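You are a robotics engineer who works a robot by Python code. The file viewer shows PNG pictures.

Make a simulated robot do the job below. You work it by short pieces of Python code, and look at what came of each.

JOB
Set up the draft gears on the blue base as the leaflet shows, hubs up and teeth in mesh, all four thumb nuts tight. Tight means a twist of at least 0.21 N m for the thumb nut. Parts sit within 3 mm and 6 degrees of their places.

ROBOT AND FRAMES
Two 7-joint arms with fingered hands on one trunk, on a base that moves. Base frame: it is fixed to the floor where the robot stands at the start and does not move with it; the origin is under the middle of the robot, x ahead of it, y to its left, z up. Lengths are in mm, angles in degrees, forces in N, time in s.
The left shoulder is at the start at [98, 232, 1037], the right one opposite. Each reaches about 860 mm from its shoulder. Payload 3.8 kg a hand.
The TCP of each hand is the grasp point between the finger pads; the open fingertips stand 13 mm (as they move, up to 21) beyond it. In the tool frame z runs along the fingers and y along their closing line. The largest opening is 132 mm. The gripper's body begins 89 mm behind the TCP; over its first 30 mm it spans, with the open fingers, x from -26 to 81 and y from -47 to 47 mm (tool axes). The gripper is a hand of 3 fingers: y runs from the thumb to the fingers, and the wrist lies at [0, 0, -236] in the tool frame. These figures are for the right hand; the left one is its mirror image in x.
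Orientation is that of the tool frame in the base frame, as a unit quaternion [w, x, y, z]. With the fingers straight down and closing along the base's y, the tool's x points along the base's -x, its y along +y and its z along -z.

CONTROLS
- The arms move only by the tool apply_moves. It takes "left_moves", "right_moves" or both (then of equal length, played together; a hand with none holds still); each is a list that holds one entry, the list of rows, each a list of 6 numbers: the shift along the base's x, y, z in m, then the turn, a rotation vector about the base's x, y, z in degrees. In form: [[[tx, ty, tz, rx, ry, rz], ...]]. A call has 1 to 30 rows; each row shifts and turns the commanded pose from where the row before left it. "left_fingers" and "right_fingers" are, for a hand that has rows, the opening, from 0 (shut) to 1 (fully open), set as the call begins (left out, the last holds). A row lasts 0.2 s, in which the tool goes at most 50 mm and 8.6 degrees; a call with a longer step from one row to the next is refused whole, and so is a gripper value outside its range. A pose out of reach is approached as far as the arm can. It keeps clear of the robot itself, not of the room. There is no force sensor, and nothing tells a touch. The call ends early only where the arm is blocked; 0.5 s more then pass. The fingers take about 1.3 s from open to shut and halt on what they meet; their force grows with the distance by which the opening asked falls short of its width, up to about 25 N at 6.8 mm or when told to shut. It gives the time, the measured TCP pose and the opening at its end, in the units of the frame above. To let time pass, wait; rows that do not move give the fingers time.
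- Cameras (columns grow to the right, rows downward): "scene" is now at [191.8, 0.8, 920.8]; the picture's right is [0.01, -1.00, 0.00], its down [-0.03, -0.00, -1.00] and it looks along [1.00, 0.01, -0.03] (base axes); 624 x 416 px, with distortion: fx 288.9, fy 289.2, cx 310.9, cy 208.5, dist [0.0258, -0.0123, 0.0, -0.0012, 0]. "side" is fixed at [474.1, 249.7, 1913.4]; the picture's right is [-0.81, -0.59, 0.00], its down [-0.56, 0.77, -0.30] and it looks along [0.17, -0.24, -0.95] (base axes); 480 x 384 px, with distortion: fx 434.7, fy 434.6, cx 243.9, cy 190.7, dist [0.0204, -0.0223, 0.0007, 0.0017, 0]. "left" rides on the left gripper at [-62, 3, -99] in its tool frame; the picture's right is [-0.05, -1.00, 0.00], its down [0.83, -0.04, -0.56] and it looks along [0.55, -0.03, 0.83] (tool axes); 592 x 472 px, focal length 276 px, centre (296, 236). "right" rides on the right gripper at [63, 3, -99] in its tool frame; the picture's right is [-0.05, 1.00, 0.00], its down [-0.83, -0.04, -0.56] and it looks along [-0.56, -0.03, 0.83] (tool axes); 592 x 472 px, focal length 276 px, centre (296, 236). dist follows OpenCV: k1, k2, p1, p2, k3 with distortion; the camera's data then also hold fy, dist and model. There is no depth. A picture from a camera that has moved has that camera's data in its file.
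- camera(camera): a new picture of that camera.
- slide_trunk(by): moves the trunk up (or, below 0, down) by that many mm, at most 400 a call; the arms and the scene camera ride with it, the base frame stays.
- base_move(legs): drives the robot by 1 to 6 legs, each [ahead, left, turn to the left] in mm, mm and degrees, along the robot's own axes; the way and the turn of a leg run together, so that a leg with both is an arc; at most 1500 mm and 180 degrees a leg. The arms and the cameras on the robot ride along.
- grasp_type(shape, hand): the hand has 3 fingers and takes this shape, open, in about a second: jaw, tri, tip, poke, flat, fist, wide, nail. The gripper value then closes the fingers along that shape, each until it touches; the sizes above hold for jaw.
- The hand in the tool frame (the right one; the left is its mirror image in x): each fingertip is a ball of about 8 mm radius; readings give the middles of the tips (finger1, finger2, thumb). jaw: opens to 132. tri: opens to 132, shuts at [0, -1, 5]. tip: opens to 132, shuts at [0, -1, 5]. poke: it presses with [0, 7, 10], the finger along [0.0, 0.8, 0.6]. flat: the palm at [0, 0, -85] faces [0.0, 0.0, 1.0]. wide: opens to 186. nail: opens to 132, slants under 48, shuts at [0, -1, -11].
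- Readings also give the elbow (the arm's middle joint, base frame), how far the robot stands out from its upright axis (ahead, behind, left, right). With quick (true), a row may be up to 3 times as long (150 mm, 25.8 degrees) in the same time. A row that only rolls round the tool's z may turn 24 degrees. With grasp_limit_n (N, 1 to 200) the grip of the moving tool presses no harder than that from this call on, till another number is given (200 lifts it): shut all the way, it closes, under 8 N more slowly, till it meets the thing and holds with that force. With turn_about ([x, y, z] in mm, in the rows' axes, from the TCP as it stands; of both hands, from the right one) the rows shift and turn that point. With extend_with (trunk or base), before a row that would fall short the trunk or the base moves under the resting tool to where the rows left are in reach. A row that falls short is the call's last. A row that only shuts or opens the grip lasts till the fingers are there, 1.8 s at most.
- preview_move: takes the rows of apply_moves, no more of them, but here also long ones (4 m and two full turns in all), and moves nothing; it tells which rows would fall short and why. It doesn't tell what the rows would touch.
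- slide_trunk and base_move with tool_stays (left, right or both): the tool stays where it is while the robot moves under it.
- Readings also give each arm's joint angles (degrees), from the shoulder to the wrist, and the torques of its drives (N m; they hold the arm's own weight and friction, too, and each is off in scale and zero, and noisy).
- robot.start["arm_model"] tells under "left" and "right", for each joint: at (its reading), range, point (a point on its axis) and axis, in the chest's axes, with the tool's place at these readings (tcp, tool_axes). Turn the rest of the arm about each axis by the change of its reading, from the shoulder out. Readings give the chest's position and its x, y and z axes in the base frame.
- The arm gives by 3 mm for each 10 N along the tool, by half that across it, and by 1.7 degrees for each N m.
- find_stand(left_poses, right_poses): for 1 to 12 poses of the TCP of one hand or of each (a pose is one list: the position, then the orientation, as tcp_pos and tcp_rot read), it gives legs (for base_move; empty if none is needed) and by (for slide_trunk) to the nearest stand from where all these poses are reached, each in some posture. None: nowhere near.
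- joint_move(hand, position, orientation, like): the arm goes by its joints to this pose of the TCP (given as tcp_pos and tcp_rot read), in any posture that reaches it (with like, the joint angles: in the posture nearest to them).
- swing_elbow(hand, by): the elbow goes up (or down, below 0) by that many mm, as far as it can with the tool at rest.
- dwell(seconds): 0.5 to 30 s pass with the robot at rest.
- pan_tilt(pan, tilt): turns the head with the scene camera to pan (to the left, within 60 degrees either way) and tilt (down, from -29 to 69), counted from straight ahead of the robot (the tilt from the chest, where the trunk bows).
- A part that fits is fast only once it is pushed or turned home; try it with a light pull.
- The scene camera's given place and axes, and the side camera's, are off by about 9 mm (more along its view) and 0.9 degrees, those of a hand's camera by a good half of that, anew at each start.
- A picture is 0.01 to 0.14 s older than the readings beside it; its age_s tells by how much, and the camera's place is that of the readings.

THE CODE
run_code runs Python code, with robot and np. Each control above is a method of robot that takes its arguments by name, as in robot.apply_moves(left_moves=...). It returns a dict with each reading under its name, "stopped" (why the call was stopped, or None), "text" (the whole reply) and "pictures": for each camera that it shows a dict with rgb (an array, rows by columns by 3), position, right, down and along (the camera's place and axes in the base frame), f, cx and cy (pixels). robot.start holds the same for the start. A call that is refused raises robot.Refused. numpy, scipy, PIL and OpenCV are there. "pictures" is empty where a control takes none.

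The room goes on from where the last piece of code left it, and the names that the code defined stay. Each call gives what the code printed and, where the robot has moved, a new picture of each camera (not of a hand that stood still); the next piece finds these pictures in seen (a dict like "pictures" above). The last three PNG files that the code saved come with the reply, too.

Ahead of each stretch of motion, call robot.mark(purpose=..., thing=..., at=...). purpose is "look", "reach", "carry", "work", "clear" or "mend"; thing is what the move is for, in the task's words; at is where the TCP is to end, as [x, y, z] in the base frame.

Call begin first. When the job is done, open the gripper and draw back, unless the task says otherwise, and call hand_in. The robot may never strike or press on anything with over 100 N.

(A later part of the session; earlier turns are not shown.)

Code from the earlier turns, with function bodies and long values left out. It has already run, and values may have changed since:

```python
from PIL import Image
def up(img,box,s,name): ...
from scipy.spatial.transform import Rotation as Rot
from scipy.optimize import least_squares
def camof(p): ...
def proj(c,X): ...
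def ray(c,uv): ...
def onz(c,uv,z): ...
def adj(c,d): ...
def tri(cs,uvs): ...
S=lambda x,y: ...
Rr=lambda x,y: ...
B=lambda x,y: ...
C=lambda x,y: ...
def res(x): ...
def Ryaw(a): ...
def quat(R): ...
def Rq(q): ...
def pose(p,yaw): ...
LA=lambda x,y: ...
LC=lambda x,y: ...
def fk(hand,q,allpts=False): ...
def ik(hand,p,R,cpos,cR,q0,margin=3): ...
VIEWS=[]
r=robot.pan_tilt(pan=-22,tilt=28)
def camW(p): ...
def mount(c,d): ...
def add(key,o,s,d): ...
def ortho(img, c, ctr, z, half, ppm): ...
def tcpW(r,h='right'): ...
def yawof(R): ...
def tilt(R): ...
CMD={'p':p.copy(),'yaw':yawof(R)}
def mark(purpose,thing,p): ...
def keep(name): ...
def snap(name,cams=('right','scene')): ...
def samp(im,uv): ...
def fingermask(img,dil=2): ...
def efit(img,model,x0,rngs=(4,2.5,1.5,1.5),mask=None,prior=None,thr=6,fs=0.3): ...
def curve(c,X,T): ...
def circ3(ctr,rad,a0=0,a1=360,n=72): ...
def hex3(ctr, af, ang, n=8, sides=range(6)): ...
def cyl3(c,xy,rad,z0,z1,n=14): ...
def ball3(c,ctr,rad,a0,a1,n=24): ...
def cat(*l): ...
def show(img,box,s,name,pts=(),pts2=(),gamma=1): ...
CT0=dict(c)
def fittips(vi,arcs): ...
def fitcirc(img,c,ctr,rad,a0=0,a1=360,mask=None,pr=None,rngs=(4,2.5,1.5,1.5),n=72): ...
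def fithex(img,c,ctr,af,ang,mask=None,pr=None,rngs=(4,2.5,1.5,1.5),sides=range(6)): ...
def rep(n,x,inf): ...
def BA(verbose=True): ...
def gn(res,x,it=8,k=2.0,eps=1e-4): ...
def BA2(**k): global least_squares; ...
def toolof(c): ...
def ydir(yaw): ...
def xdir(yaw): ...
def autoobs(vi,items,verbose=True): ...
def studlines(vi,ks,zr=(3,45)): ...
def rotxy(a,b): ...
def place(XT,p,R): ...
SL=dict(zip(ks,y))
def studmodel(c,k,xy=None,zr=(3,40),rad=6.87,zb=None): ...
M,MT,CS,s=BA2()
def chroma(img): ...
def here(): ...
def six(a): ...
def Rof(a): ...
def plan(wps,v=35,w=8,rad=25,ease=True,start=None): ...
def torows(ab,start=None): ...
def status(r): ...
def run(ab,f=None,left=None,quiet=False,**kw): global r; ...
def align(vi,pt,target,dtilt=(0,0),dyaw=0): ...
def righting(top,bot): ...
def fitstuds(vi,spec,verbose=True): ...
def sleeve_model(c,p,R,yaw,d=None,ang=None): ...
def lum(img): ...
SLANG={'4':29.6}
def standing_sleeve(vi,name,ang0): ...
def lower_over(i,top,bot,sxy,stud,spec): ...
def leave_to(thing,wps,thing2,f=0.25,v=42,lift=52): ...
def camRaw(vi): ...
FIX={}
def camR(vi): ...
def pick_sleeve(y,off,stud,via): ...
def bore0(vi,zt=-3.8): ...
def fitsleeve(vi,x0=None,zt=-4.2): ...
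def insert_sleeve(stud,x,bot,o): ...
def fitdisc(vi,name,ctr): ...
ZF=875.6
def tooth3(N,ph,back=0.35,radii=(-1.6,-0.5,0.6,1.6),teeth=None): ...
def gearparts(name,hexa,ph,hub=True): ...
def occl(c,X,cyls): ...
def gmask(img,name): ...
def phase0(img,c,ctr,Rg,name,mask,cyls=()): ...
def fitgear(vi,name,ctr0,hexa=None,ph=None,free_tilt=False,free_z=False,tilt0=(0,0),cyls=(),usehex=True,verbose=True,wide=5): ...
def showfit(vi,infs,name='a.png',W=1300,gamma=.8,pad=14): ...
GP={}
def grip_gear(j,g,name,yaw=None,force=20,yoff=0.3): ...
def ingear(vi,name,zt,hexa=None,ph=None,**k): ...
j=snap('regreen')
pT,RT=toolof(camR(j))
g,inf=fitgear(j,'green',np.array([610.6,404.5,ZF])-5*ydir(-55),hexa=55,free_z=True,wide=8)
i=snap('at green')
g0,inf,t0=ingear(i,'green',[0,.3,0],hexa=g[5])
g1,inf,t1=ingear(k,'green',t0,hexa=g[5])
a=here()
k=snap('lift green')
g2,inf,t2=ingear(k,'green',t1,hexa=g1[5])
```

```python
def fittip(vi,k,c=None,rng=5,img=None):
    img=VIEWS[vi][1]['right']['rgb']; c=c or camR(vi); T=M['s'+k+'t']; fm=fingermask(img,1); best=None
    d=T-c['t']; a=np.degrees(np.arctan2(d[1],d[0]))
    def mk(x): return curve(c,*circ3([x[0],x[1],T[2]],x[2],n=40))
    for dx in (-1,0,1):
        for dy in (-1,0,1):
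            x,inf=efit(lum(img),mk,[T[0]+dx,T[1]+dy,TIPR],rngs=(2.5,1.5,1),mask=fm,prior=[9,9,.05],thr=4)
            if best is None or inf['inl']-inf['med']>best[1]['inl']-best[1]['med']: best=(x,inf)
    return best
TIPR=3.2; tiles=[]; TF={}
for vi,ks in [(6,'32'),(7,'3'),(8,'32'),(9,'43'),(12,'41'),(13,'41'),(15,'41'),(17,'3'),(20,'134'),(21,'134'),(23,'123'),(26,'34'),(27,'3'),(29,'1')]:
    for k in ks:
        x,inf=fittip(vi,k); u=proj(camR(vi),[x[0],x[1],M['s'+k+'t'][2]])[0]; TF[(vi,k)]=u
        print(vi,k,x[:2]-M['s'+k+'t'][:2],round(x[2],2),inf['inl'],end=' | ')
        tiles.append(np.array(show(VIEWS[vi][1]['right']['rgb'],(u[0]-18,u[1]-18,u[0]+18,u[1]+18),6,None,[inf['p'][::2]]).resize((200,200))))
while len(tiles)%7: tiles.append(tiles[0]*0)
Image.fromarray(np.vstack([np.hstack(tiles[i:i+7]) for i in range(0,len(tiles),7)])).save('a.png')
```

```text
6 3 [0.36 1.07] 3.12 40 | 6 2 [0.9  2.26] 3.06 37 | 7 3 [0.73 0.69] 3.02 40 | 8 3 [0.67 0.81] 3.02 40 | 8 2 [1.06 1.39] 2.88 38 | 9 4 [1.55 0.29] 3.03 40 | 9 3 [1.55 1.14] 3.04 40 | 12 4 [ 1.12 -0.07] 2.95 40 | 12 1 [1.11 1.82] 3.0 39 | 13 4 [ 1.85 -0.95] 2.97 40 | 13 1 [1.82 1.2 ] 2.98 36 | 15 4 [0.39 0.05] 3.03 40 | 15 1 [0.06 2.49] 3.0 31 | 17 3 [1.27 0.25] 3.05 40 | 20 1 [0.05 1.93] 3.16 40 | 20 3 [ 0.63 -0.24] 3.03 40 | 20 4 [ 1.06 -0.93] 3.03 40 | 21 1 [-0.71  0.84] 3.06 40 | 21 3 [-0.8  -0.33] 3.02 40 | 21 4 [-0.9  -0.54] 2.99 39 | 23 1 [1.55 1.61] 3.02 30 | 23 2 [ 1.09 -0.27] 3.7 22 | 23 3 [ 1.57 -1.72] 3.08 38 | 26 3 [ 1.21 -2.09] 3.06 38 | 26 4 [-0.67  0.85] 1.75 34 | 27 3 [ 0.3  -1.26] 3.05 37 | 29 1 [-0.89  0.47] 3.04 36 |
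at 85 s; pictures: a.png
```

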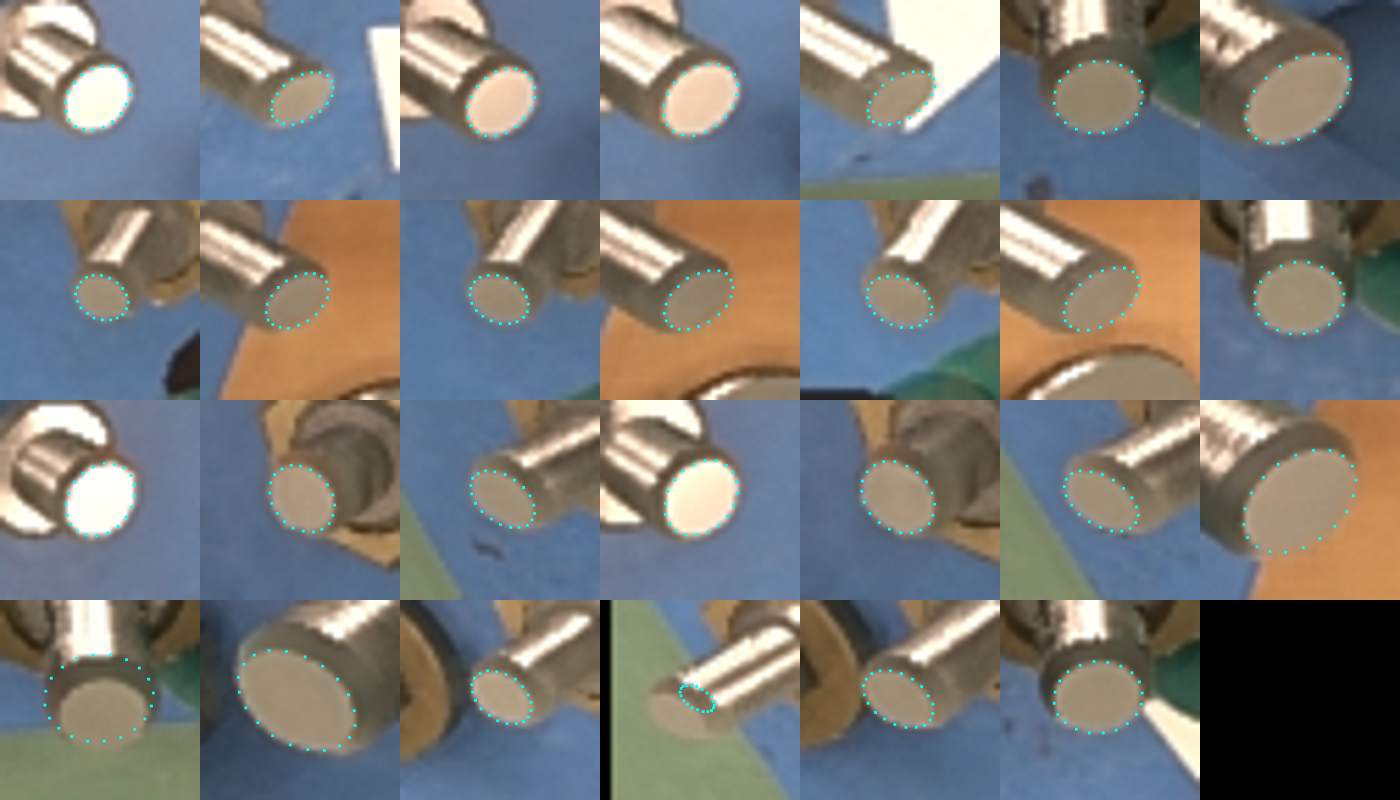

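```python
TIPR=3.0; TF.pop((23,'2')); TF.pop((26,'4'))
PO={}
for (vi,k),u in TF.items(): PO.setdefault(vi,{})['s'+k+'t']=u
for vi,spec in [(3,{'1':(2,42),'2':(2,42),'3':(2,42)}),(4,{'1':(2,36),'2':(2,30)}),(6,{'4':(1,14),'3':(2,42),'2':(2,42),'1':(2,20)}),(7,{'4':(0,2),'3':(2,40),'2':(2,25)}),(8,{'3':(2,40),'2':(2,25)}),(9,{'3':(2,40)}),(12,{'3':(1,14),'1':(2,40)}),(13,{'3':(0,2),'1':(2,40)}),(15,{'1':(2,40)}),(17,{'1':(2,40)}),(20,{'2':(1,14),'1':(2,40)}),(21,{'2':(0,2),'1':(2,40)}),(23,{'1':(2,40)}),(26,{'1':(1,14)}),(27,{'1':(0,2)})]:
    o=fitstuds(vi,spec,verbose=False)
    for k,(x,inf) in o.items(): PO.setdefault(vi,{})['s'+k+'b']=proj(camR(vi),[*x,M['s'+k+'b'][2]])[0]
vs=sorted(PO); c0={v:camW(VIEWS[v][1]['right']) for v in vs}
def unpack(x):
    Pn={}
    for i,k in enumerate('1234'): Pn['s'+k+'b']=np.r_[x[2*i:2*i+2],x[8]]; Pn['s'+k+'t']=np.r_[x[2*i:2*i+2],x[9]]
    mt=MT['right']+np.r_[0,0,0,x[10:13]]
    return Pn,mt,{v:adj(mount(c0[v],mt),x[13+6*i:19+6*i]) for i,v in enumerate(vs)}
def res(x):
    Pn,mt,cs=unpack(x); r_=[]
    for v in vs: r_.append((proj(cs[v],[Pn[n] for n in PO[v]])-np.array(list(PO[v].values()))).ravel()/0.2)
    r_.append(x[13:]/np.tile([.9,.9,.9,.15,.15,.15],len(vs))); r_.append(x[10:13]/0.1); r_.append([(x[8]-882.25)/0.3])
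    return np.concatenate(r_)
s2=gn(res,np.r_[np.concatenate([M['s'+k+'b'][:2] for k in '1234']),882.25,947.5,0,0,0,np.zeros(6*len(vs))],it=6)
Pn,mt,cs=unpack(s2.x); print(s2.x[:13],np.sqrt(np.diag(s2.cov))[:13],np.sqrt(np.mean(s2.fun**2)))
print([round(float(np.linalg.norm(Pn['s%dt'%i]-Pn['s%dt'%(i+1)])),2) for i in (1,2,3)])
for v in vs: print(v,'true-cmd',toolof(cs[v])[0]-VIEWS[v][3],'reading err',-s2.x[13+6*vs.index(v):][:6])
```

```text
[697.8  224.38 727.26 169.66 697.08 106.87 714.9   37.08 882.05 948.41   0.02   0.02  -0.05] [0.36 0.37 0.36 0.36 0.3  0.3  0.34 0.34 0.27 0.22 0.05 0.07 0.08] 0.42039018696800823
[62.14, 69.67, 72.03]
3 true-cmd [0.68 0.78 1.93] reading err [-0.1  -0.45 -0.02 -0.03 -0.01 -0.07]
4 true-cmd [1.76 0.56 0.61] reading err [-0.08  0.08 -0.45 -0.01  0.05  0.03]
6 true-cmd [ 0.45 -0.   -0.19] reading err [-0.5  -0.05  1.04 -0.06 -0.08  0.03]
7 true-cmd [0.46 0.46 0.48] reading err [ 0.07 -0.52  0.26  0.02 -0.03 -0.01]
8 true-cmd [ 0.17 -0.13  0.98] reading err [ 0.34 -0.05 -0.55 -0.02  0.07 -0.05]
9 true-cmd [-0.13  0.72  1.01] reading err [ 0.71 -0.32 -0.23  0.04  0.01 -0.08]
12 true-cmd [-1.49 -2.8   0.81] reading err [ 0.29  0.14  0.73  0.04 -0.05 -0.03]
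13 true-cmd [-0.27 -0.72  0.44] reading err [ 0.9  -0.4  -0.07 -0.01 -0.07 -0.06]
15 true-cmd [ 0.2  -0.39 -0.23] reading err [-0.6   0.55 -1.39 -0.01  0.01  0.02]
17 true-cmd [-0.07 -0.82  0.8 ] reading err [ 0.17  0.13 -0.08  0.01 -0.02 -0.02]
20 true-cmd [ 1.06 -0.86 -0.84] reading err [0.17 0.6  0.17 0.03 0.07 0.22]
21 true-cmd [ 1.2  -0.44  0.49] reading err [-0.95  0.1  -1.44  0.04 -0.04 -0.09]
23 true-cmd [ 1.53 -0.56 -0.4 ] reading err [ 0.84 -0.08 -0.48 -0.01 -0.01 -0.04]
26 true-cmd [ 0.25 -1.29  0.15] reading err [ 0.06  0.07  2.26 -0.04  0.    0.09]
27 true-cmd [ 1.06 -0.8   1.05] reading err [-0.04 -0.15 -0.17  0.   -0.02 -0.05]
29 true-cmd [ 1.85 -0.62  0.43] reading err [-1.6   0.35 -1.    0.01  0.08  0.01]
at 85 s; pictures: none, as the robot has not moved
```

```python
M.update(Pn); MT['right']=mt; CT=mount(CT0,mt); FIX.update(cs)
ZS=931.6
def seated_model(c,xy,ang,zlow=-40,ztop=ZS):
    d=c['t'][:2]-xy; av=np.degrees(np.arctan2(d[1],d[0])); parts=[hex3([0,0,0],SL['af'],ang)]
    face=[k for k in range(6) if np.cos(np.radians(ang+60*k-av))*np.linalg.norm(d)>12]
    if face: parts.append(hex3([0,0,-1.9],SL['AF'],ang,sides=face))
    X=[]
    for k in range(6):
        if k in face or (k+1)%6 in face:
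            b=np.radians(ang+60*k+30)
            for z in np.linspace(-4,zlow,max(2,int((-zlow-4)/3))): X.append([SL['AF']/np.sqrt(3)*np.cos(b),SL['AF']/np.sqrt(3)*np.sin(b),z])
    if X: parts.append((np.array(X),np.tile([0,0,1.],(len(X),1))))
    return parts,face
def fitseated(vi,k,ang0,zlow=-40,c=None,starts=(-6,0,6)):
    img=VIEWS[vi][1]['right']['rgb']; c=c or camR(vi); xy=M['s'+k+'t'][:2]; fm=gmask(img,''); best=None
    for a0 in starts:
        X,T=cat(*seated_model(c,xy,ang0+a0,zlow)[0]); keep=~occl(c,X+[*xy,ZS],[(xy,4.6,ZS,948.4)])
        def mk(x):
            Rz=Rot.from_euler('z',x[2]-ang0-a0,degrees=True).as_matrix(); return curve(c,*place((X[keep],T[keep]),np.r_[x[:2],ZS],Rz))
        x,inf=efit(lum(img),mk,[*xy,ang0+a0],rngs=(2.5,1.5,1),mask=fm,thr=3,prior=[1,1,99])
        if best is None or inf['inl']>best[1]['inl']: best=(x,inf)
    x,inf=best; print('view',vi,'sleeve',k,'d',x[:2]-xy,'ang %.1f'%x[2],inf['inl'],inf['n']); return x,inf
for vi,k in [(12,'4'),(13,'4'),(20,'4'),(21,'4'),(20,'3'),(21,'3'),(23,'3'),(26,'3')]: fitseated(vi,k,30)
```

```text
view 12 sleeve 4 d [-0.01  0.07] ang 30.5 85 90
view 13 sleeve 4 d [0.05 0.12] ang 30.3 89 93
view 20 sleeve 4 d [-0.07  0.02] ang 30.8 100 102
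view 21 sleeve 4 d [-0.05 -0.01] ang 30.3 97 100
view 20 sleeve 3 d [0.16 0.2 ] ang 30.1 95 101
view 21 sleeve 3 d [0.24 0.18] ang 30.2 90 90
view 23 sleeve 3 d [0.26 0.09] ang 30.2 82 84
view 26 sleeve 3 d [0.33 0.04] ang 30.2 111 111
at 85 s; pictures: none, as the robot has not moved
```

```python
SLANG.update({'4':30.4,'3':30.2,'2':30.2,'1':30.0})
def decomp(R,yaw0):
    z=-R[:,2]; ax=np.cross([0,0,1.],z); s_=np.linalg.norm(ax); rv=np.zeros(3) if s_<1e-9 else ax/s_*np.degrees(np.arcsin(s_))
    y=yawof(rotxy(rv[0],rv[1]).T@R); y=(y-yaw0+180)%360-180+yaw0; return np.r_[y,rv[:2]]
def Rz(a): return Rot.from_euler('z',a,degrees=True).as_matrix()
def gear_cmd(vi,g,target,dyaw,level=1.0,usecmd=False):
    """command that levels the gear, turns it by dyaw and puts the middle of its underside at target"""
    pT,_=toolof(camR(vi)); a=here(); Rg=rotxy(g[3],g[4]); D=Rz(dyaw)@rotxy(level*g[3],level*g[4]).T
    bot=g[:3]+Rg@[0,0,-12.4]; b=np.r_[0,0,0,decomp(D@Rof(a),a[3]+dyaw)]
    b[:3]=np.array(target)-D@(bot-pT)-(np.array([.5,-.3,.4]) if usecmd else pT-a[:3]); return b
def wrap(a,p): return (a+p/2)%p-p/2
k=len(VIEWS)-1
b=gear_cmd(k,g2,[*M['s4t'][:2],935.5],wrap(SLANG['4']-55.6,60),usecmd=True); print(b)
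mark('carry','green gear',b)
hi=b+[0,0,24,0,0,0]
ab=plan([here()+[0,0,35,0,0,0],[622,320,hi[2]+2,-62,.2,-.3],hi+[-8,25,2,0,0,0],hi,b],v=26,w=5,rad=22)
pv=robot.preview_move(right_moves=[torows(ab)]); assert 'every row is in reach' in pv['text'],pv['text']; print(len(ab))
ab=np.vstack([ab[ab[:,2]>b[2]+17] if False else ab[:np.where(ab[:,2]>b[2]+20)[0][-1]+1],[hi]])
run(ab)
k=snap('green over4'); g3,inf,t3=ingear(k,'green',t2,hexa=30.4); showfit(k,[inf])
```

```text
[716.26  38.58 948.25 -80.2   -0.2   -0.11]
19
t 88.6 stopped None | cmd [716.26  38.58 972.25 -80.2   -0.2   -0.11] | err [ 0.55 -0.82 -0.15] rot err [-0.11 -0.24  0.13] | w 92.6 [[11.3, 53.7, 4.9], [-11.9, 52.5, 6.5], [-0.4, -59.2, 5.2]] 
  q [94.3, 73.4, -70.6, 61.2, 95.6, -92.4, -0.4] tq [17.66, 8.0, 8.11, -0.55, -0.04, 0.14, -0.15] chest z 1148.0
green ctr [714.84  36.74 971.33] tilt [ 0.37 -0.15] hex 29.88 phase 3.74 416 437 0.17
   in tool [-0.95 -1.85  1.14] tool off [ 0.22 -0.58  0.22] yaw -79.86
at 89 s; pictures: scene, right, side, a.png
```

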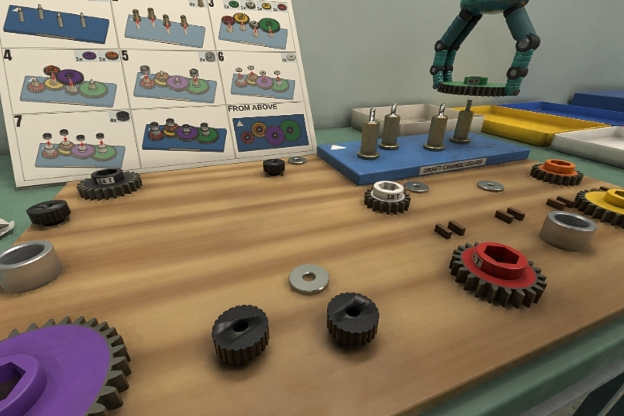

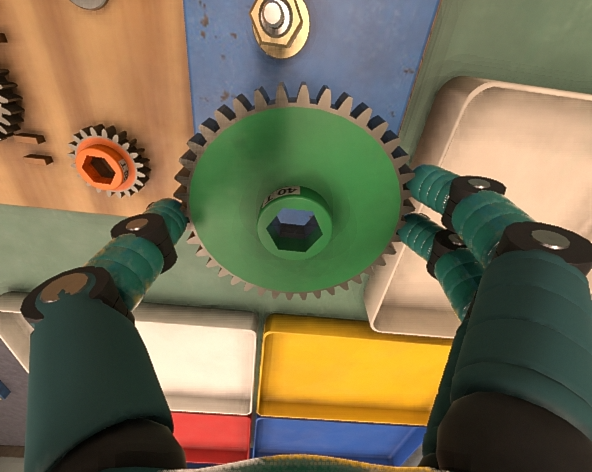

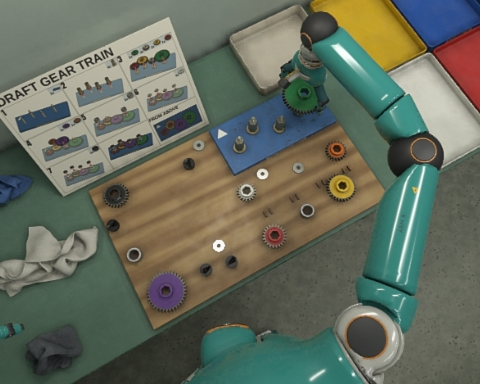

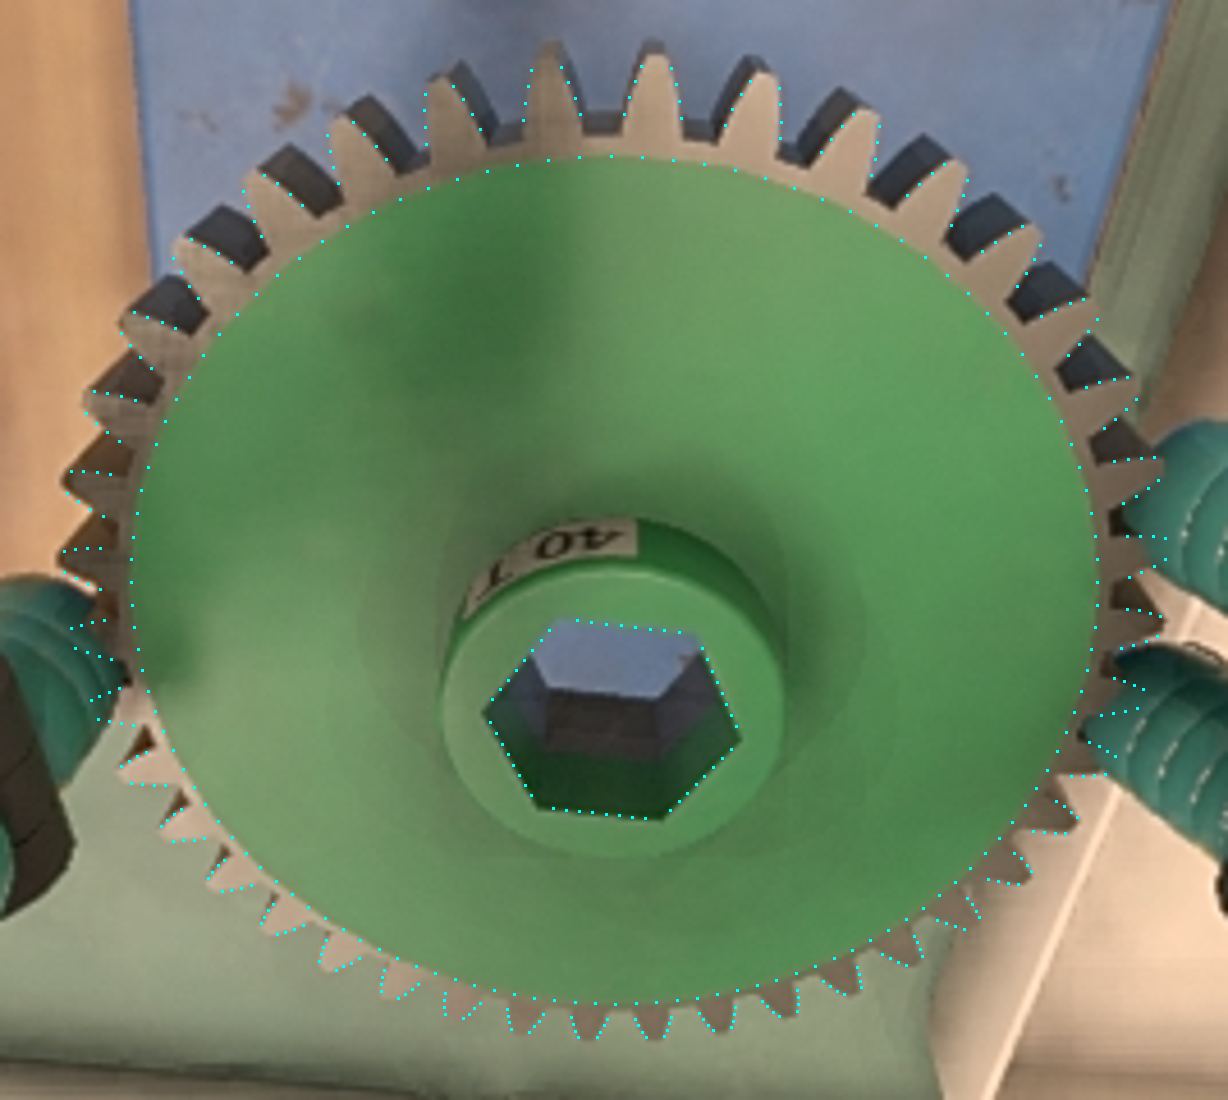

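```python
def localize(vi,ks,sl=(),verbose=True,zlow=-40):
    """refine the camera pose of a view on the stud tips ks and seated sleeves sl"""
    FIX.pop(vi,None); c=camR(vi); P3=[];UV=[];infs=[]
    for k in ks:
        x,inf=fittip(vi,k,c); infs.append(inf)
        if verbose: print('  tip',k,x[:2]-M['s'+k+'t'][:2],round(x[2],2),inf['inl'],inf['n'])
        if inf['inl']>=26 and abs(x[2]-3)<.25: P3.append(M['s'+k+'t']); UV.append(proj(c,[x[0],x[1],M['s'+k+'t'][2]])[0])
    def res(d): return np.r_[(proj(adj(c,d),P3)-np.array(UV)).ravel()/0.25,d/np.array([1,1,.6,.08,.08,.12])]
    if P3:
        s_=least_squares(res,np.zeros(6)); FIX[vi]=adj(c,s_.x)
        if verbose: print('  camera shift',s_.x,'true-cmd',toolof(FIX[vi])[0]-VIEWS[vi][3])
    return infs
b=gear_cmd(k,g3,[*M['s4t'][:2],935.3],0.4,level=.7); print(b-here())
mark('carry','green gear',b)
run(plan([b+[0,0,14,0,0,0],b],v=8,rad=4))
k=snap('green on4'); infs=localize(k,'34'); g3,inf,t3=ingear(k,'green',t3,hexa=30.4); showfit(k,[inf]+infs)
print('gear - stud',g3[:2]-M['s4t'][:2])
```

```text
[  0.04   0.34 -23.64   0.4   -0.26   0.1 ]
t 90.1 stopped None | cmd [716.31  38.92 948.61 -79.8   -0.46  -0.01] | err [ 0.02 -1.06 -1.01] rot err [-0.37 -0.08  0.4 ] | w 92.6 [[11.3, 53.7, 4.9], [-11.9, 52.5, 6.5], [-0.4, -59.2, 5.2]] 
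  q [91.9, 72.8, -70.6, 61.9, 94.9, -90.0, -0.2] tq [17.8, 9.23, 8.32, -0.41, 0.05, 0.02, -0.15] chest z 1147.2
  tip 3 [1.07 1.26] 3.03 24 24
  tip 4 [1.44 0.58] 3.02 40 40
  camera shift [-1.38 -0.5   0.07 -0.01  0.02 -0.02] true-cmd [-0.1  -0.86  0.04]
green ctr [714.57  36.77 947.5 ] tilt [0.04 0.11] hex 30.67 phase 4.19 415 434 0.16
   in tool [-0.94 -1.84  1.16] tool off [-0.1  -0.86  0.04] yaw -79.39
gear - stud [-0.33 -0.31]
at 90 s; pictures: scene, right, side, a.png
```

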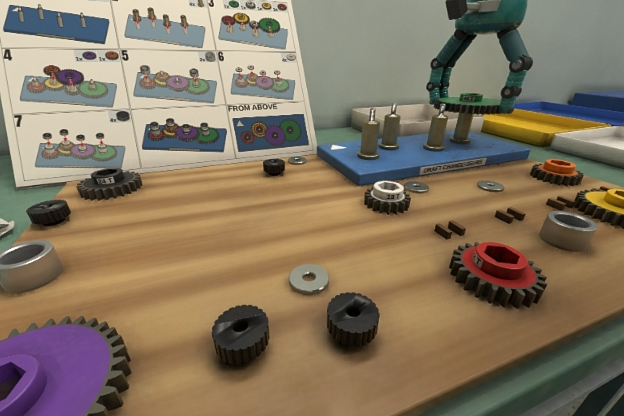

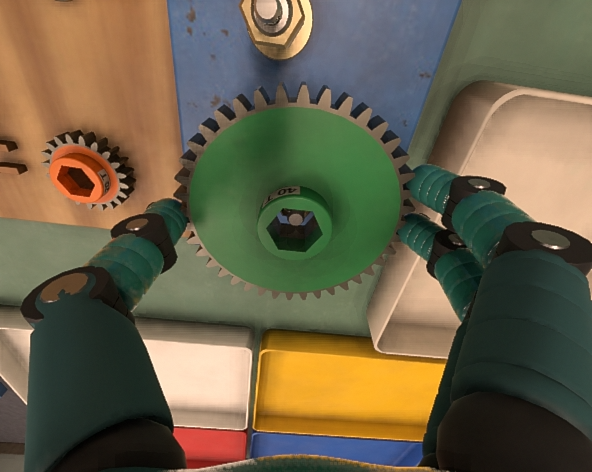

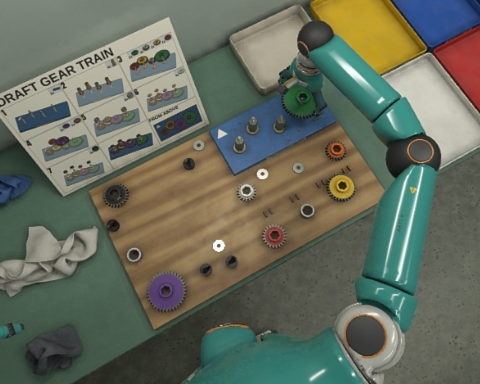

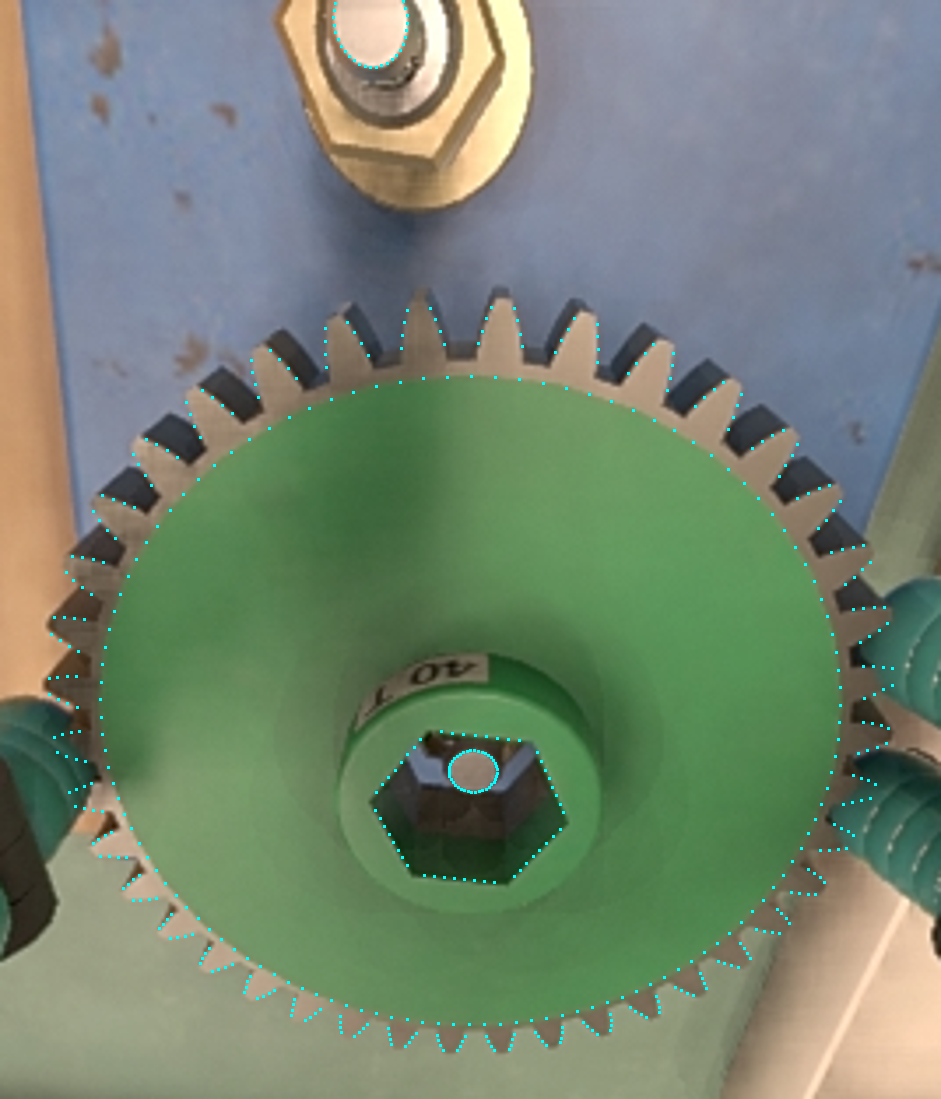

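```python
def localize(vi,ks,verbose=True):
    FIX.pop(vi,None); c=camR(vi); P3=[];UV=[];infs=[]
    for k in ks:
        x,inf=fittip(vi,k,c); good=inf['inl']>=20 and inf['inl']>.8*inf['n'] and abs(x[2]-3)<.25
        if verbose: print('  tip',k,x[:2]-M['s'+k+'t'][:2],round(x[2],2),inf['inl'],inf['n'],good)
        if good: P3.append(M['s'+k+'t']); UV.append(proj(c,[x[0],x[1],M['s'+k+'t'][2]])[0]); infs.append(inf)
    def res(d): return np.r_[(proj(adj(c,d),P3)-np.array(UV)).ravel()/0.25,d/np.array([1,1,.6,.08,.08,.12])]
    if P3:
        s_=least_squares(res,np.zeros(6)); FIX[vi]=adj(c,s_.x)
        if verbose: print('  camera shift',s_.x,'true-cmd',toolof(FIX[vi])[0]-VIEWS[vi][3])
    return infs
infs=localize(k,'34'); g3,inf,t3=ingear(k,'green',t3,hexa=30.4); d=M['s4t'][:2]-g3[:2]; print(d)
a=here()+np.r_[d,-.5,-.2,0,0]
mark('carry','green gear',a-[0,0,47,0,0,0])
run(np.vstack([a,plan([a-[0,0,8,0,0,0]],v=2,ease=False,start=a)]))
k=snap('green in4'); infs=localize(k,'4'); g4,inf,t4=ingear(k,'green',t3,hexa=30.4,cyls=[(M['s4t'][:2],4.6,935,948.4)]); showfit(k,[inf]+infs)
```

```text
tip 3 [1.07 1.26] 3.03 24 24 True
  tip 4 [1.44 0.58] 3.02 40 40 True
  camera shift [-1.17 -1.19 -0.97 -0.    0.01 -0.09] true-cmd [ 0.03 -1.55 -1.01]
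green ctr [714.7   36.09 946.45] tilt [0.05 0.11] hex 30.59 phase 4.13 418 435 0.17
   in tool [-0.94 -1.84  1.16] tool off [ 0.03 -1.55 -1.01] yaw -79.46
[0.2  0.99]
t 92.0 stopped None | cmd [716.51  39.9  940.11 -80.    -0.46  -0.01] | err [-0.13 -0.03  0.39] rot err [-0.32 -0.24  0.02] | w 92.4 [[11.3, 53.7, 4.9], [-11.9, 52.5, 6.5], [-0.4, -59.2, 5.2]] 
  q [91.3, 72.5, -72.0, 62.0, 95.4, -88.5, 0.3] tq [18.0, 9.04, 8.21, -0.11, 0.22, -0.24, -0.12] chest z 1149.5
  tip 4 [2.25 0.  ] 3.06 40 40 True
  camera shift [-2.14 -0.04 -0.05  0.    0.02 -0.03] true-cmd [-0.52 -1.14  0.1 ]
green ctr [714.4   37.46 938.98] tilt [-0.27  0.1 ] hex 29.91 phase 3.61 423 437 0.15
   in tool [-0.98 -1.79  1.25] tool off [-0.52 -1.14  0.1 ] yaw -79.94
at 92 s; pictures: scene, right, side, a.png
```

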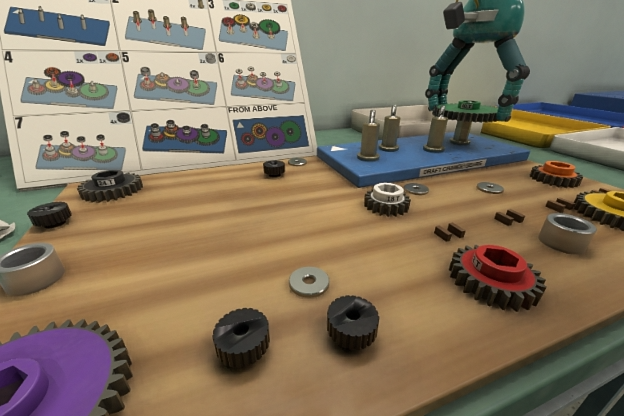

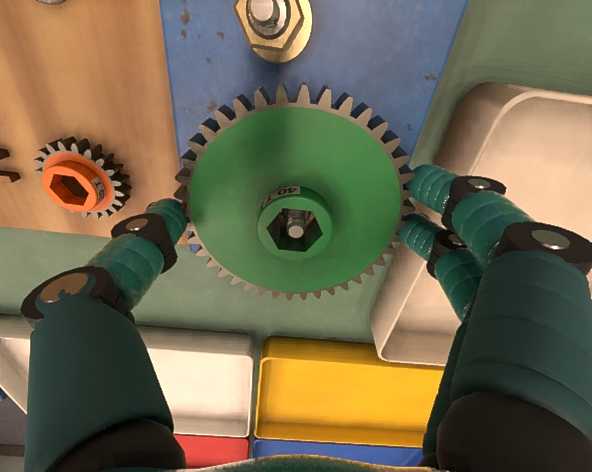

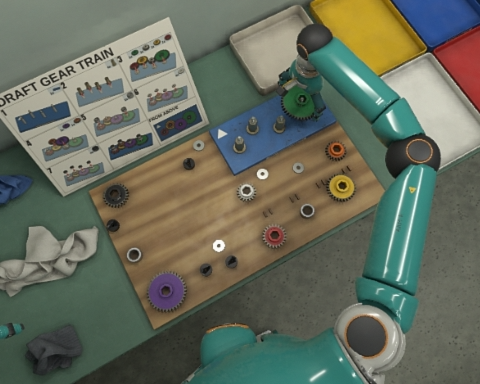

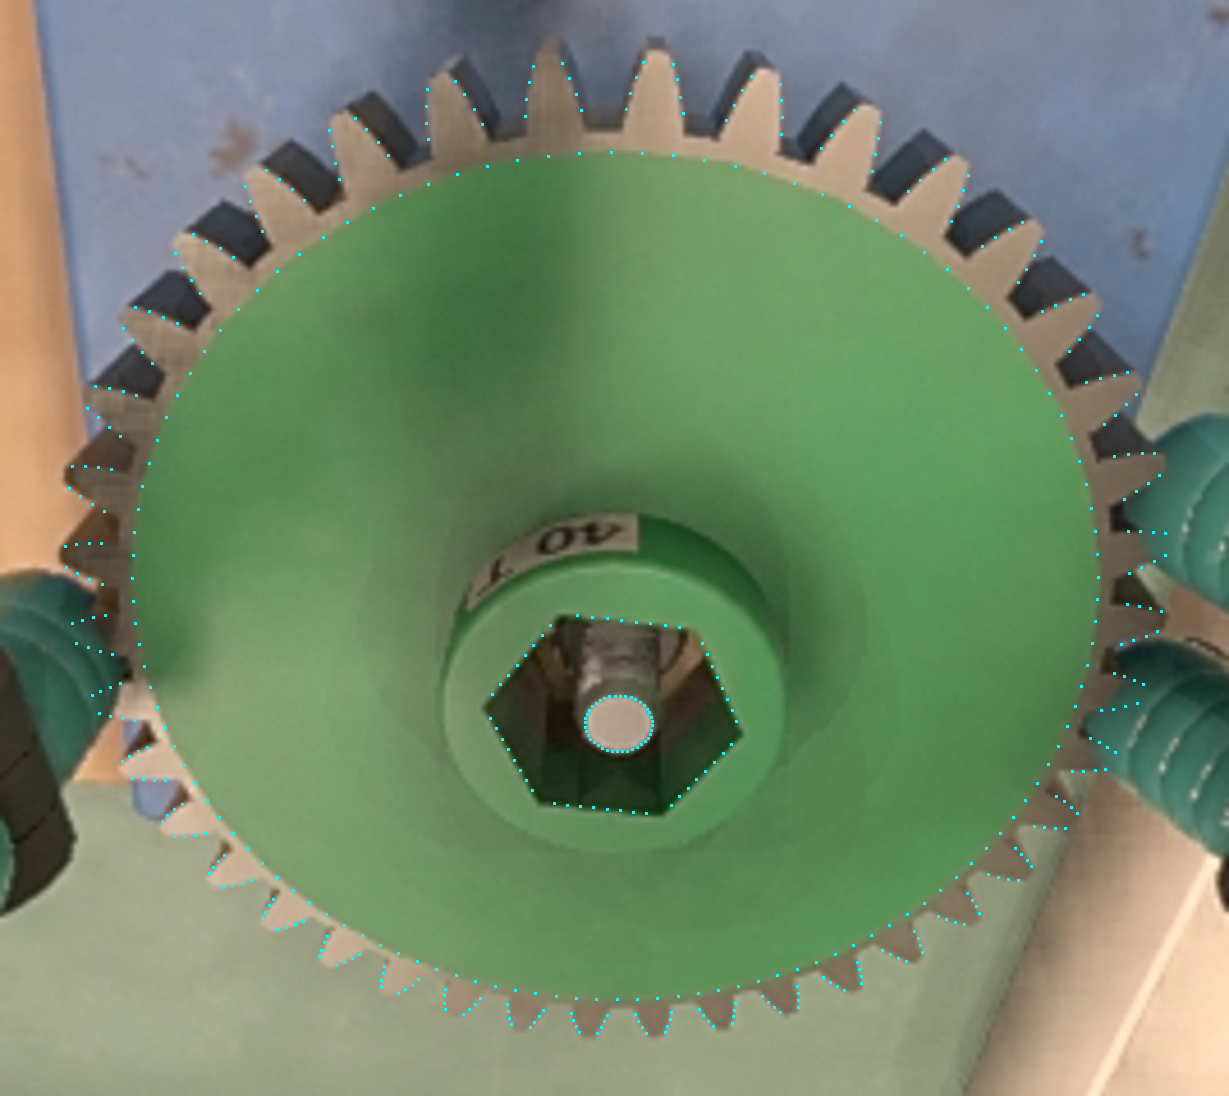

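```python
ZL=899.8
a=here()+[0,0,ZL-g4[2],0,0,0]
mark('carry','green gear',a)
run(plan([a],v=8))
k=snap('green down'); infs=localize(k,'4'); g5,inf,t5=ingear(k,'green',t4,hexa=30.2,cyls=[(M['s4t'][:2],11.5,905,931.6),(M['s4t'][:2],4.6,931,948.4)],usehex=False); showfit(k,[inf]+infs)
```

```text
t 93.7 stopped None | cmd [716.51  39.9  900.93 -80.    -0.46  -0.01] | err [ 0.75 -0.5   0.17] rot err [-0.32 -0.24  0.02] | w 92.4 [[11.3, 53.7, 4.9], [-11.9, 52.5, 6.5], [-0.4, -59.2, 5.2]] 
  q [87.4, 71.1, -71.9, 61.9, 94.5, -84.6, 0.6] tq [17.12, 7.86, 8.36, 1.03, 0.93, -0.12, -0.09] chest z 1149.5
  tip 4 [0.3  2.42] 2.92 33 33 True
  camera shift [-0.37 -1.64  0.64 -0.02  0.   -0.01] true-cmd [ 0.12 -1.47  1.08]
green ctr [714.99  36.99 900.72] tilt [0.04 0.16] hex 30.20 phase 3.51 336 351 0.15
   in tool [-1.13 -1.85  1.31] tool off [ 0.12 -1.47  1.08] yaw -80.01
at 94 s; pictures: scene, right, side, a.png
```

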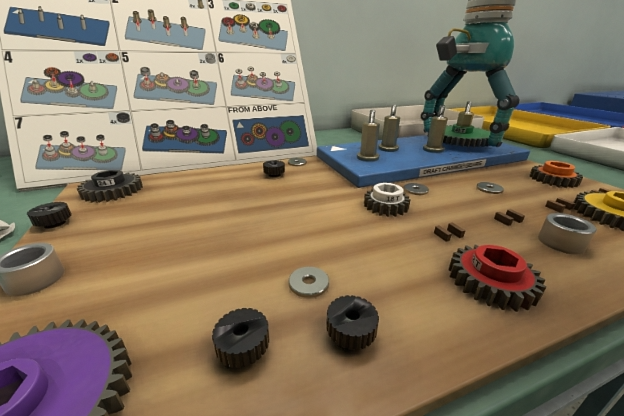

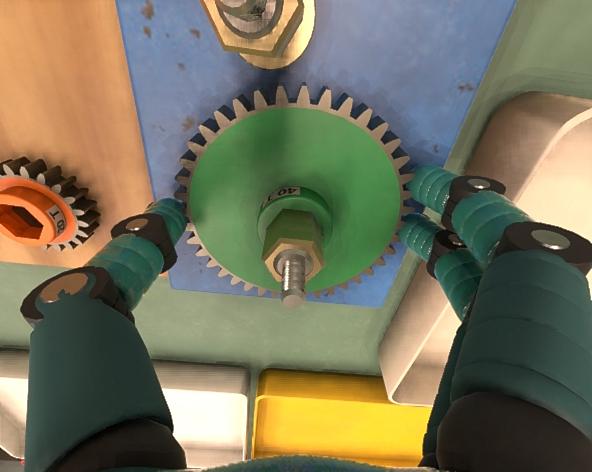

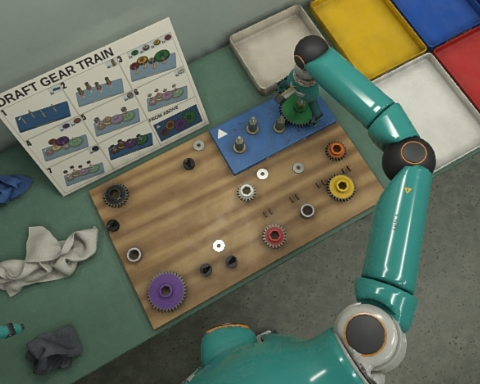

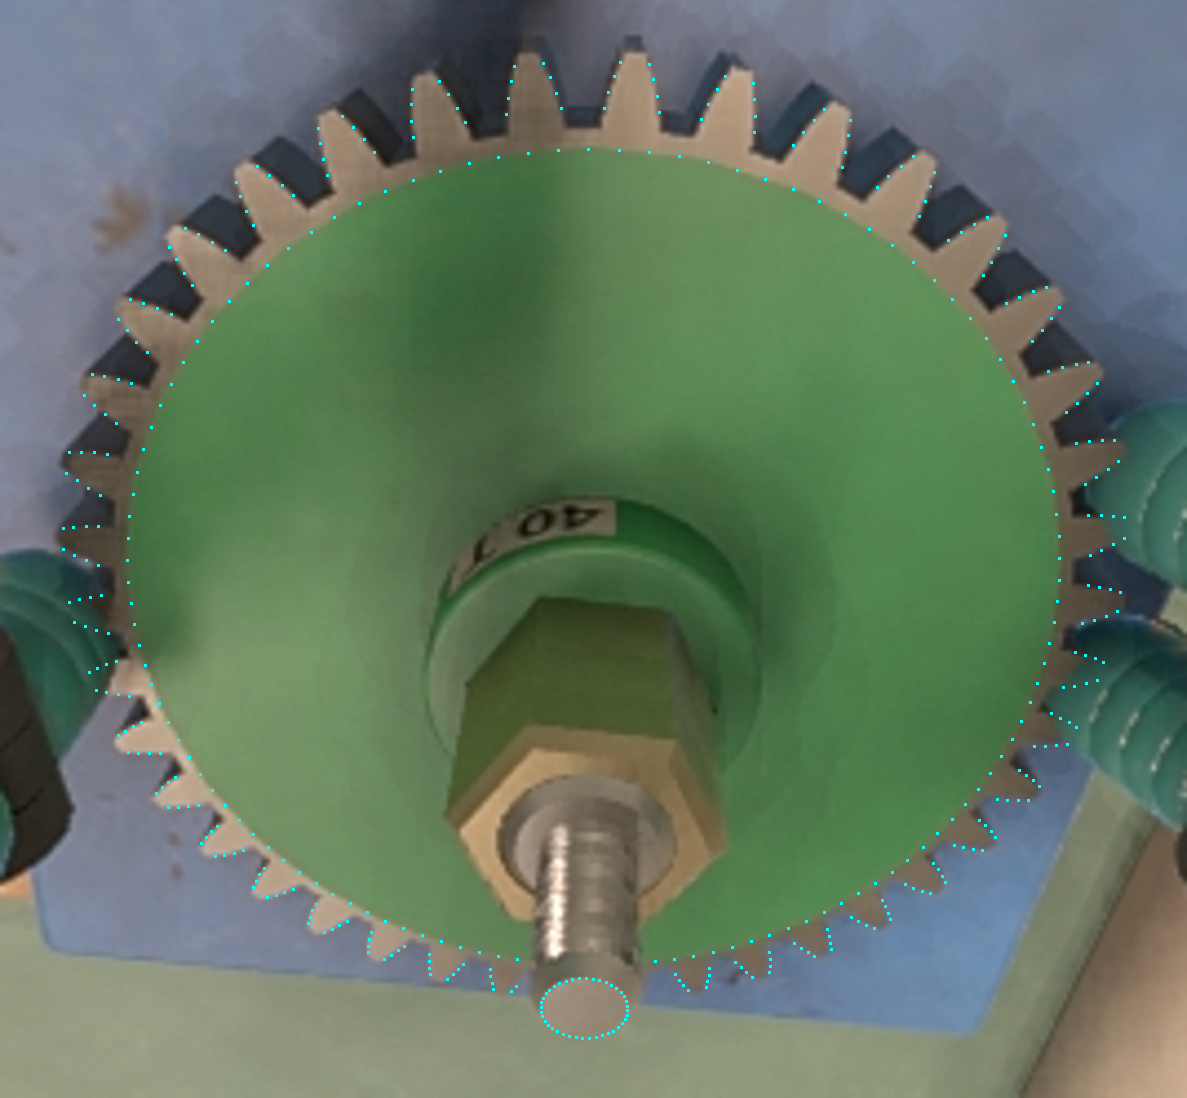

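```python
def release_and_reach(thing,fopen,thing2,wps,f2,dz=-1.0,zclear=968,v=36):
    mark('clear',thing,[*CMD['p'][:2],zclear])
    if dz: run([here()+[0,0,dz,0,0,0]],quiet=True)
    run([here()],f=fopen,quiet=True)
    i=snap('released '+thing)
    a=here(); a[2]=zclear-12
    run(plan([a],v=28,ease=False),quiet=True)
    mark('reach',thing2,wps[-1])
    b=here(); b[2]=zclear+8
    ab=plan([b]+wps,v=v,rad=25)
    pv=robot.preview_move(right_moves=[torows(ab)]); assert 'every row is in reach' in pv['text'],pv['text']
    run(ab,f=f2); return i
tgt=[*GP['white'][:2],903,-28.5]
i=release_and_reach('green gear',0.85,'white gear',[[630,190,968,-45],[tgt[0]+2,tgt[1]-5,935,-29],tgt],0.47)
localize(i,'4'); gG,inf,_=ingear(i,'green',t5,hexa=30.2,cyls=[(M['s4t'][:2],11.5,905,931.6),(M['s4t'][:2],4.6,931,948.4)],usehex=False)
j=snap('hover white'); g,inf=fitgear(j,'white',GP['white'][:3],hexa=17.7,free_z=True); showfit(j,[inf],W=900); print(toolof(camR(j))[0]-CMD['p'])
```

```text
t 99.4 stopped None | cmd [589.3  264.51 903.   -28.5    0.     0.  ] | err [-0.52 -0.57 -2.  ] rot err [-0.   -0.11 -0.1 ] | w 61.6 [[12.4, 39.2, 5.9], [-12.0, 38.9, 5.6], [-0.4, -40.0, 3.6]] 
  q [90.5, 72.0, -72.3, 112.7, 91.3, -83.4, 0.0] tq [12.31, 6.36, 7.32, 0.0, 0.13, 0.15, -0.18] chest z 1147.3
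  tip 4 [ 2.19 -0.05] 2.92 32 32 True
  camera shift [-2.12 -0.04 -0.08  0.    0.01 -0.03] true-cmd [-0.07 -1.24  0.2 ]
green ctr [714.93  36.77 899.11] tilt [ 0.04 -0.05] hex 30.20 phase 3.43 381 392 0.15
   in tool [-1.6  -1.81  1.05] tool off [-0.07 -1.24  0.2 ] yaw -80.13
white ctr [588.5  264.79 876.95] tilt [0. 0.] hex 17.66 phase 11.34 187 196 0.24
[ 0.05 -0.99  0.  ]
at 99 s; pictures: scene, right, side, a.png
```

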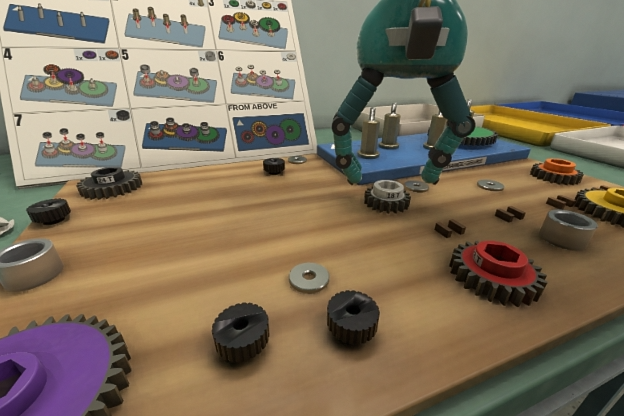

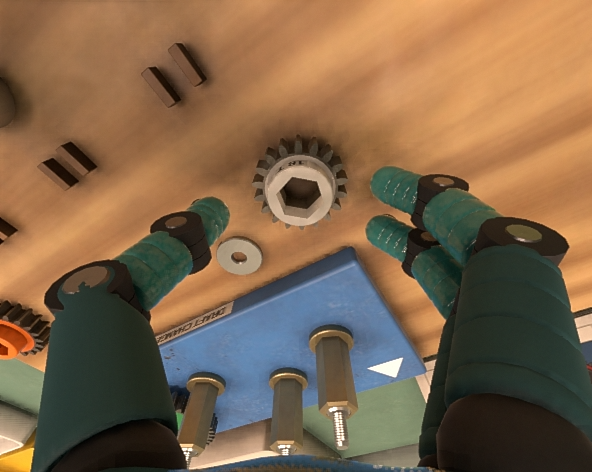

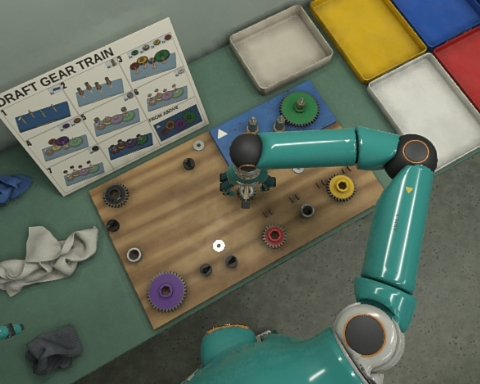

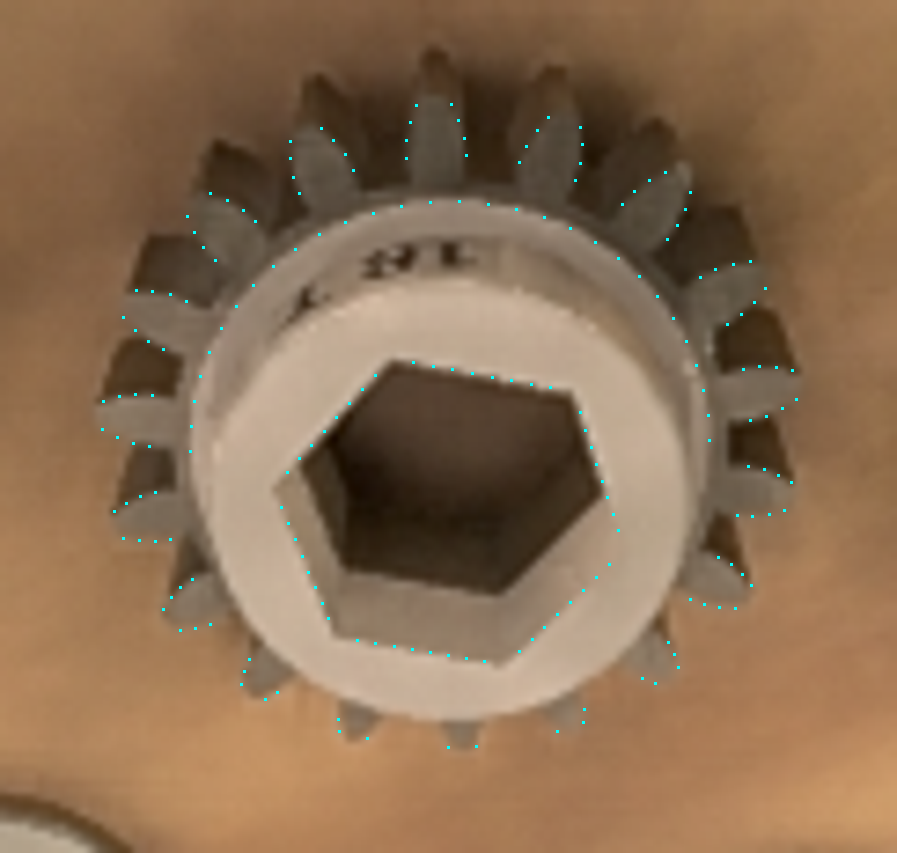

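```python
def grip_gear(j,g,name,yaw=None,tl=-1.2,zc=874.4,yoff=0.3,force=200):
    pT,RT=toolof(camR(j)); a=here(); a[3]=a[3] if yaw is None else yaw
    a[:2]+=(np.r_[g[:2],0]-yoff*ydir(a[3])-pT)[:2]; a[2]=zc; a[4:6]=tl*xdir(a[3])[:2]
    mark('reach',name+' gear',a)
    run(plan([a+[0,0,6,0,0,0],a],v=10,rad=3))
    i=snap('at '+name); g0,inf,t0=ingear(i,name,[0,.3,0.3],hexa=g[5])
    assert -1.6<t0[2]<1.9 and np.abs(t0[:2]).max()<2.5,'not in place'
    run([here()],f=0,grasp_limit_n=force,quiet=True); run([here()]*2,f=0)
    k=snap('grip '+name); g1,inf,t1=ingear(k,name,t0,hexa=g0[5])
    mark('carry',name+' gear',here()+[0,0,12,0,0,0])
    a=here(); run([a+[0,0,z,0,0,0] for z in (1,3,7,12)])
    k=snap('lift '+name); g2,inf,t2=ingear(k,name,t1,hexa=g1[5]); showfit(k,[inf],W=1000,pad=40)
    return k,g2,t2,inf
k,g2,t2,inf=grip_gear(j,g,'white',tl=-1.4,zc=874.8)
```

```text
t 100.8 stopped None | cmd [588.31 265.51 874.8  -28.5    1.23  -0.67] | err [-0.48  0.19  1.5 ] rot err [-0.33  0.18  0.16] | w 62.2 [[12.4, 39.2, 5.9], [-12.0, 38.9, 5.6], [0.6, -41.2, 3.9]] 
  q [87.5, 71.2, -73.0, 112.7, 88.5, -80.2, -0.3] tq [12.05, 5.03, 6.33, 0.39, 0.19, 0.26, -0.07] chest z 1147.4
white ctr [587.15 265.73 875.74] tilt [0.51 0.76] hex 17.30 phase 11.62 169 183 0.19
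   in tool [ 0.37 -0.63  0.09] tool off [-0.54  0.6   1.04] yaw -28.2
t 102.7 stopped None | cmd [588.31 265.51 874.8  -28.5    1.23  -0.67] | err [ 0.04 -0.45  0.8 ] rot err [-0.55  0.3   0.21] | w 41.0 [[12.4, 23.4, 4.9], [-12.1, 22.0, 4.9], [-0.4, -34.0, 4.0]] 
  q [87.5, 71.3, -73.1, 112.7, 88.5, -80.3, -0.2] tq [12.21, 5.14, 7.26, 0.66, 0.12, 0.75, -0.16] chest z 1147.3
white ctr [586.88 265.48 878.5 ] tilt [1.66 3.17] hex 16.91 phase 0.43 48 78 0.44
   in tool [ 1.89 -0.17 -3.48] tool off [ 0.33 -0.73  0.21] yaw -28.32
t 103.9 stopped None | cmd [588.31 265.51 886.8  -28.5    1.23  -0.67] | err [ 0.3  -0.77  0.5 ] rot err [-0.33  0.18  0.21] | w 40.8 [[12.4, 23.4, 4.9], [-12.1, 22.0, 4.9], [0.3, -33.3, 3.3]] 
  q [88.4, 71.9, -72.2, 112.9, 89.8, -81.2, -0.6] tq [13.42, 6.43, 7.79, 0.15, 0.16, 0.02, -0.17] chest z 1147.3
white ctr [587.43 265.15 890.49] tilt [-2.61  7.04] hex 9.30 phase 2.14 43 80 0.53
   in tool [ 1.38 -0.07 -3.06] tool off [ 0.39 -0.89  0.62] yaw -28.24
at 104 s; pictures: scene, right, side, a.png
```

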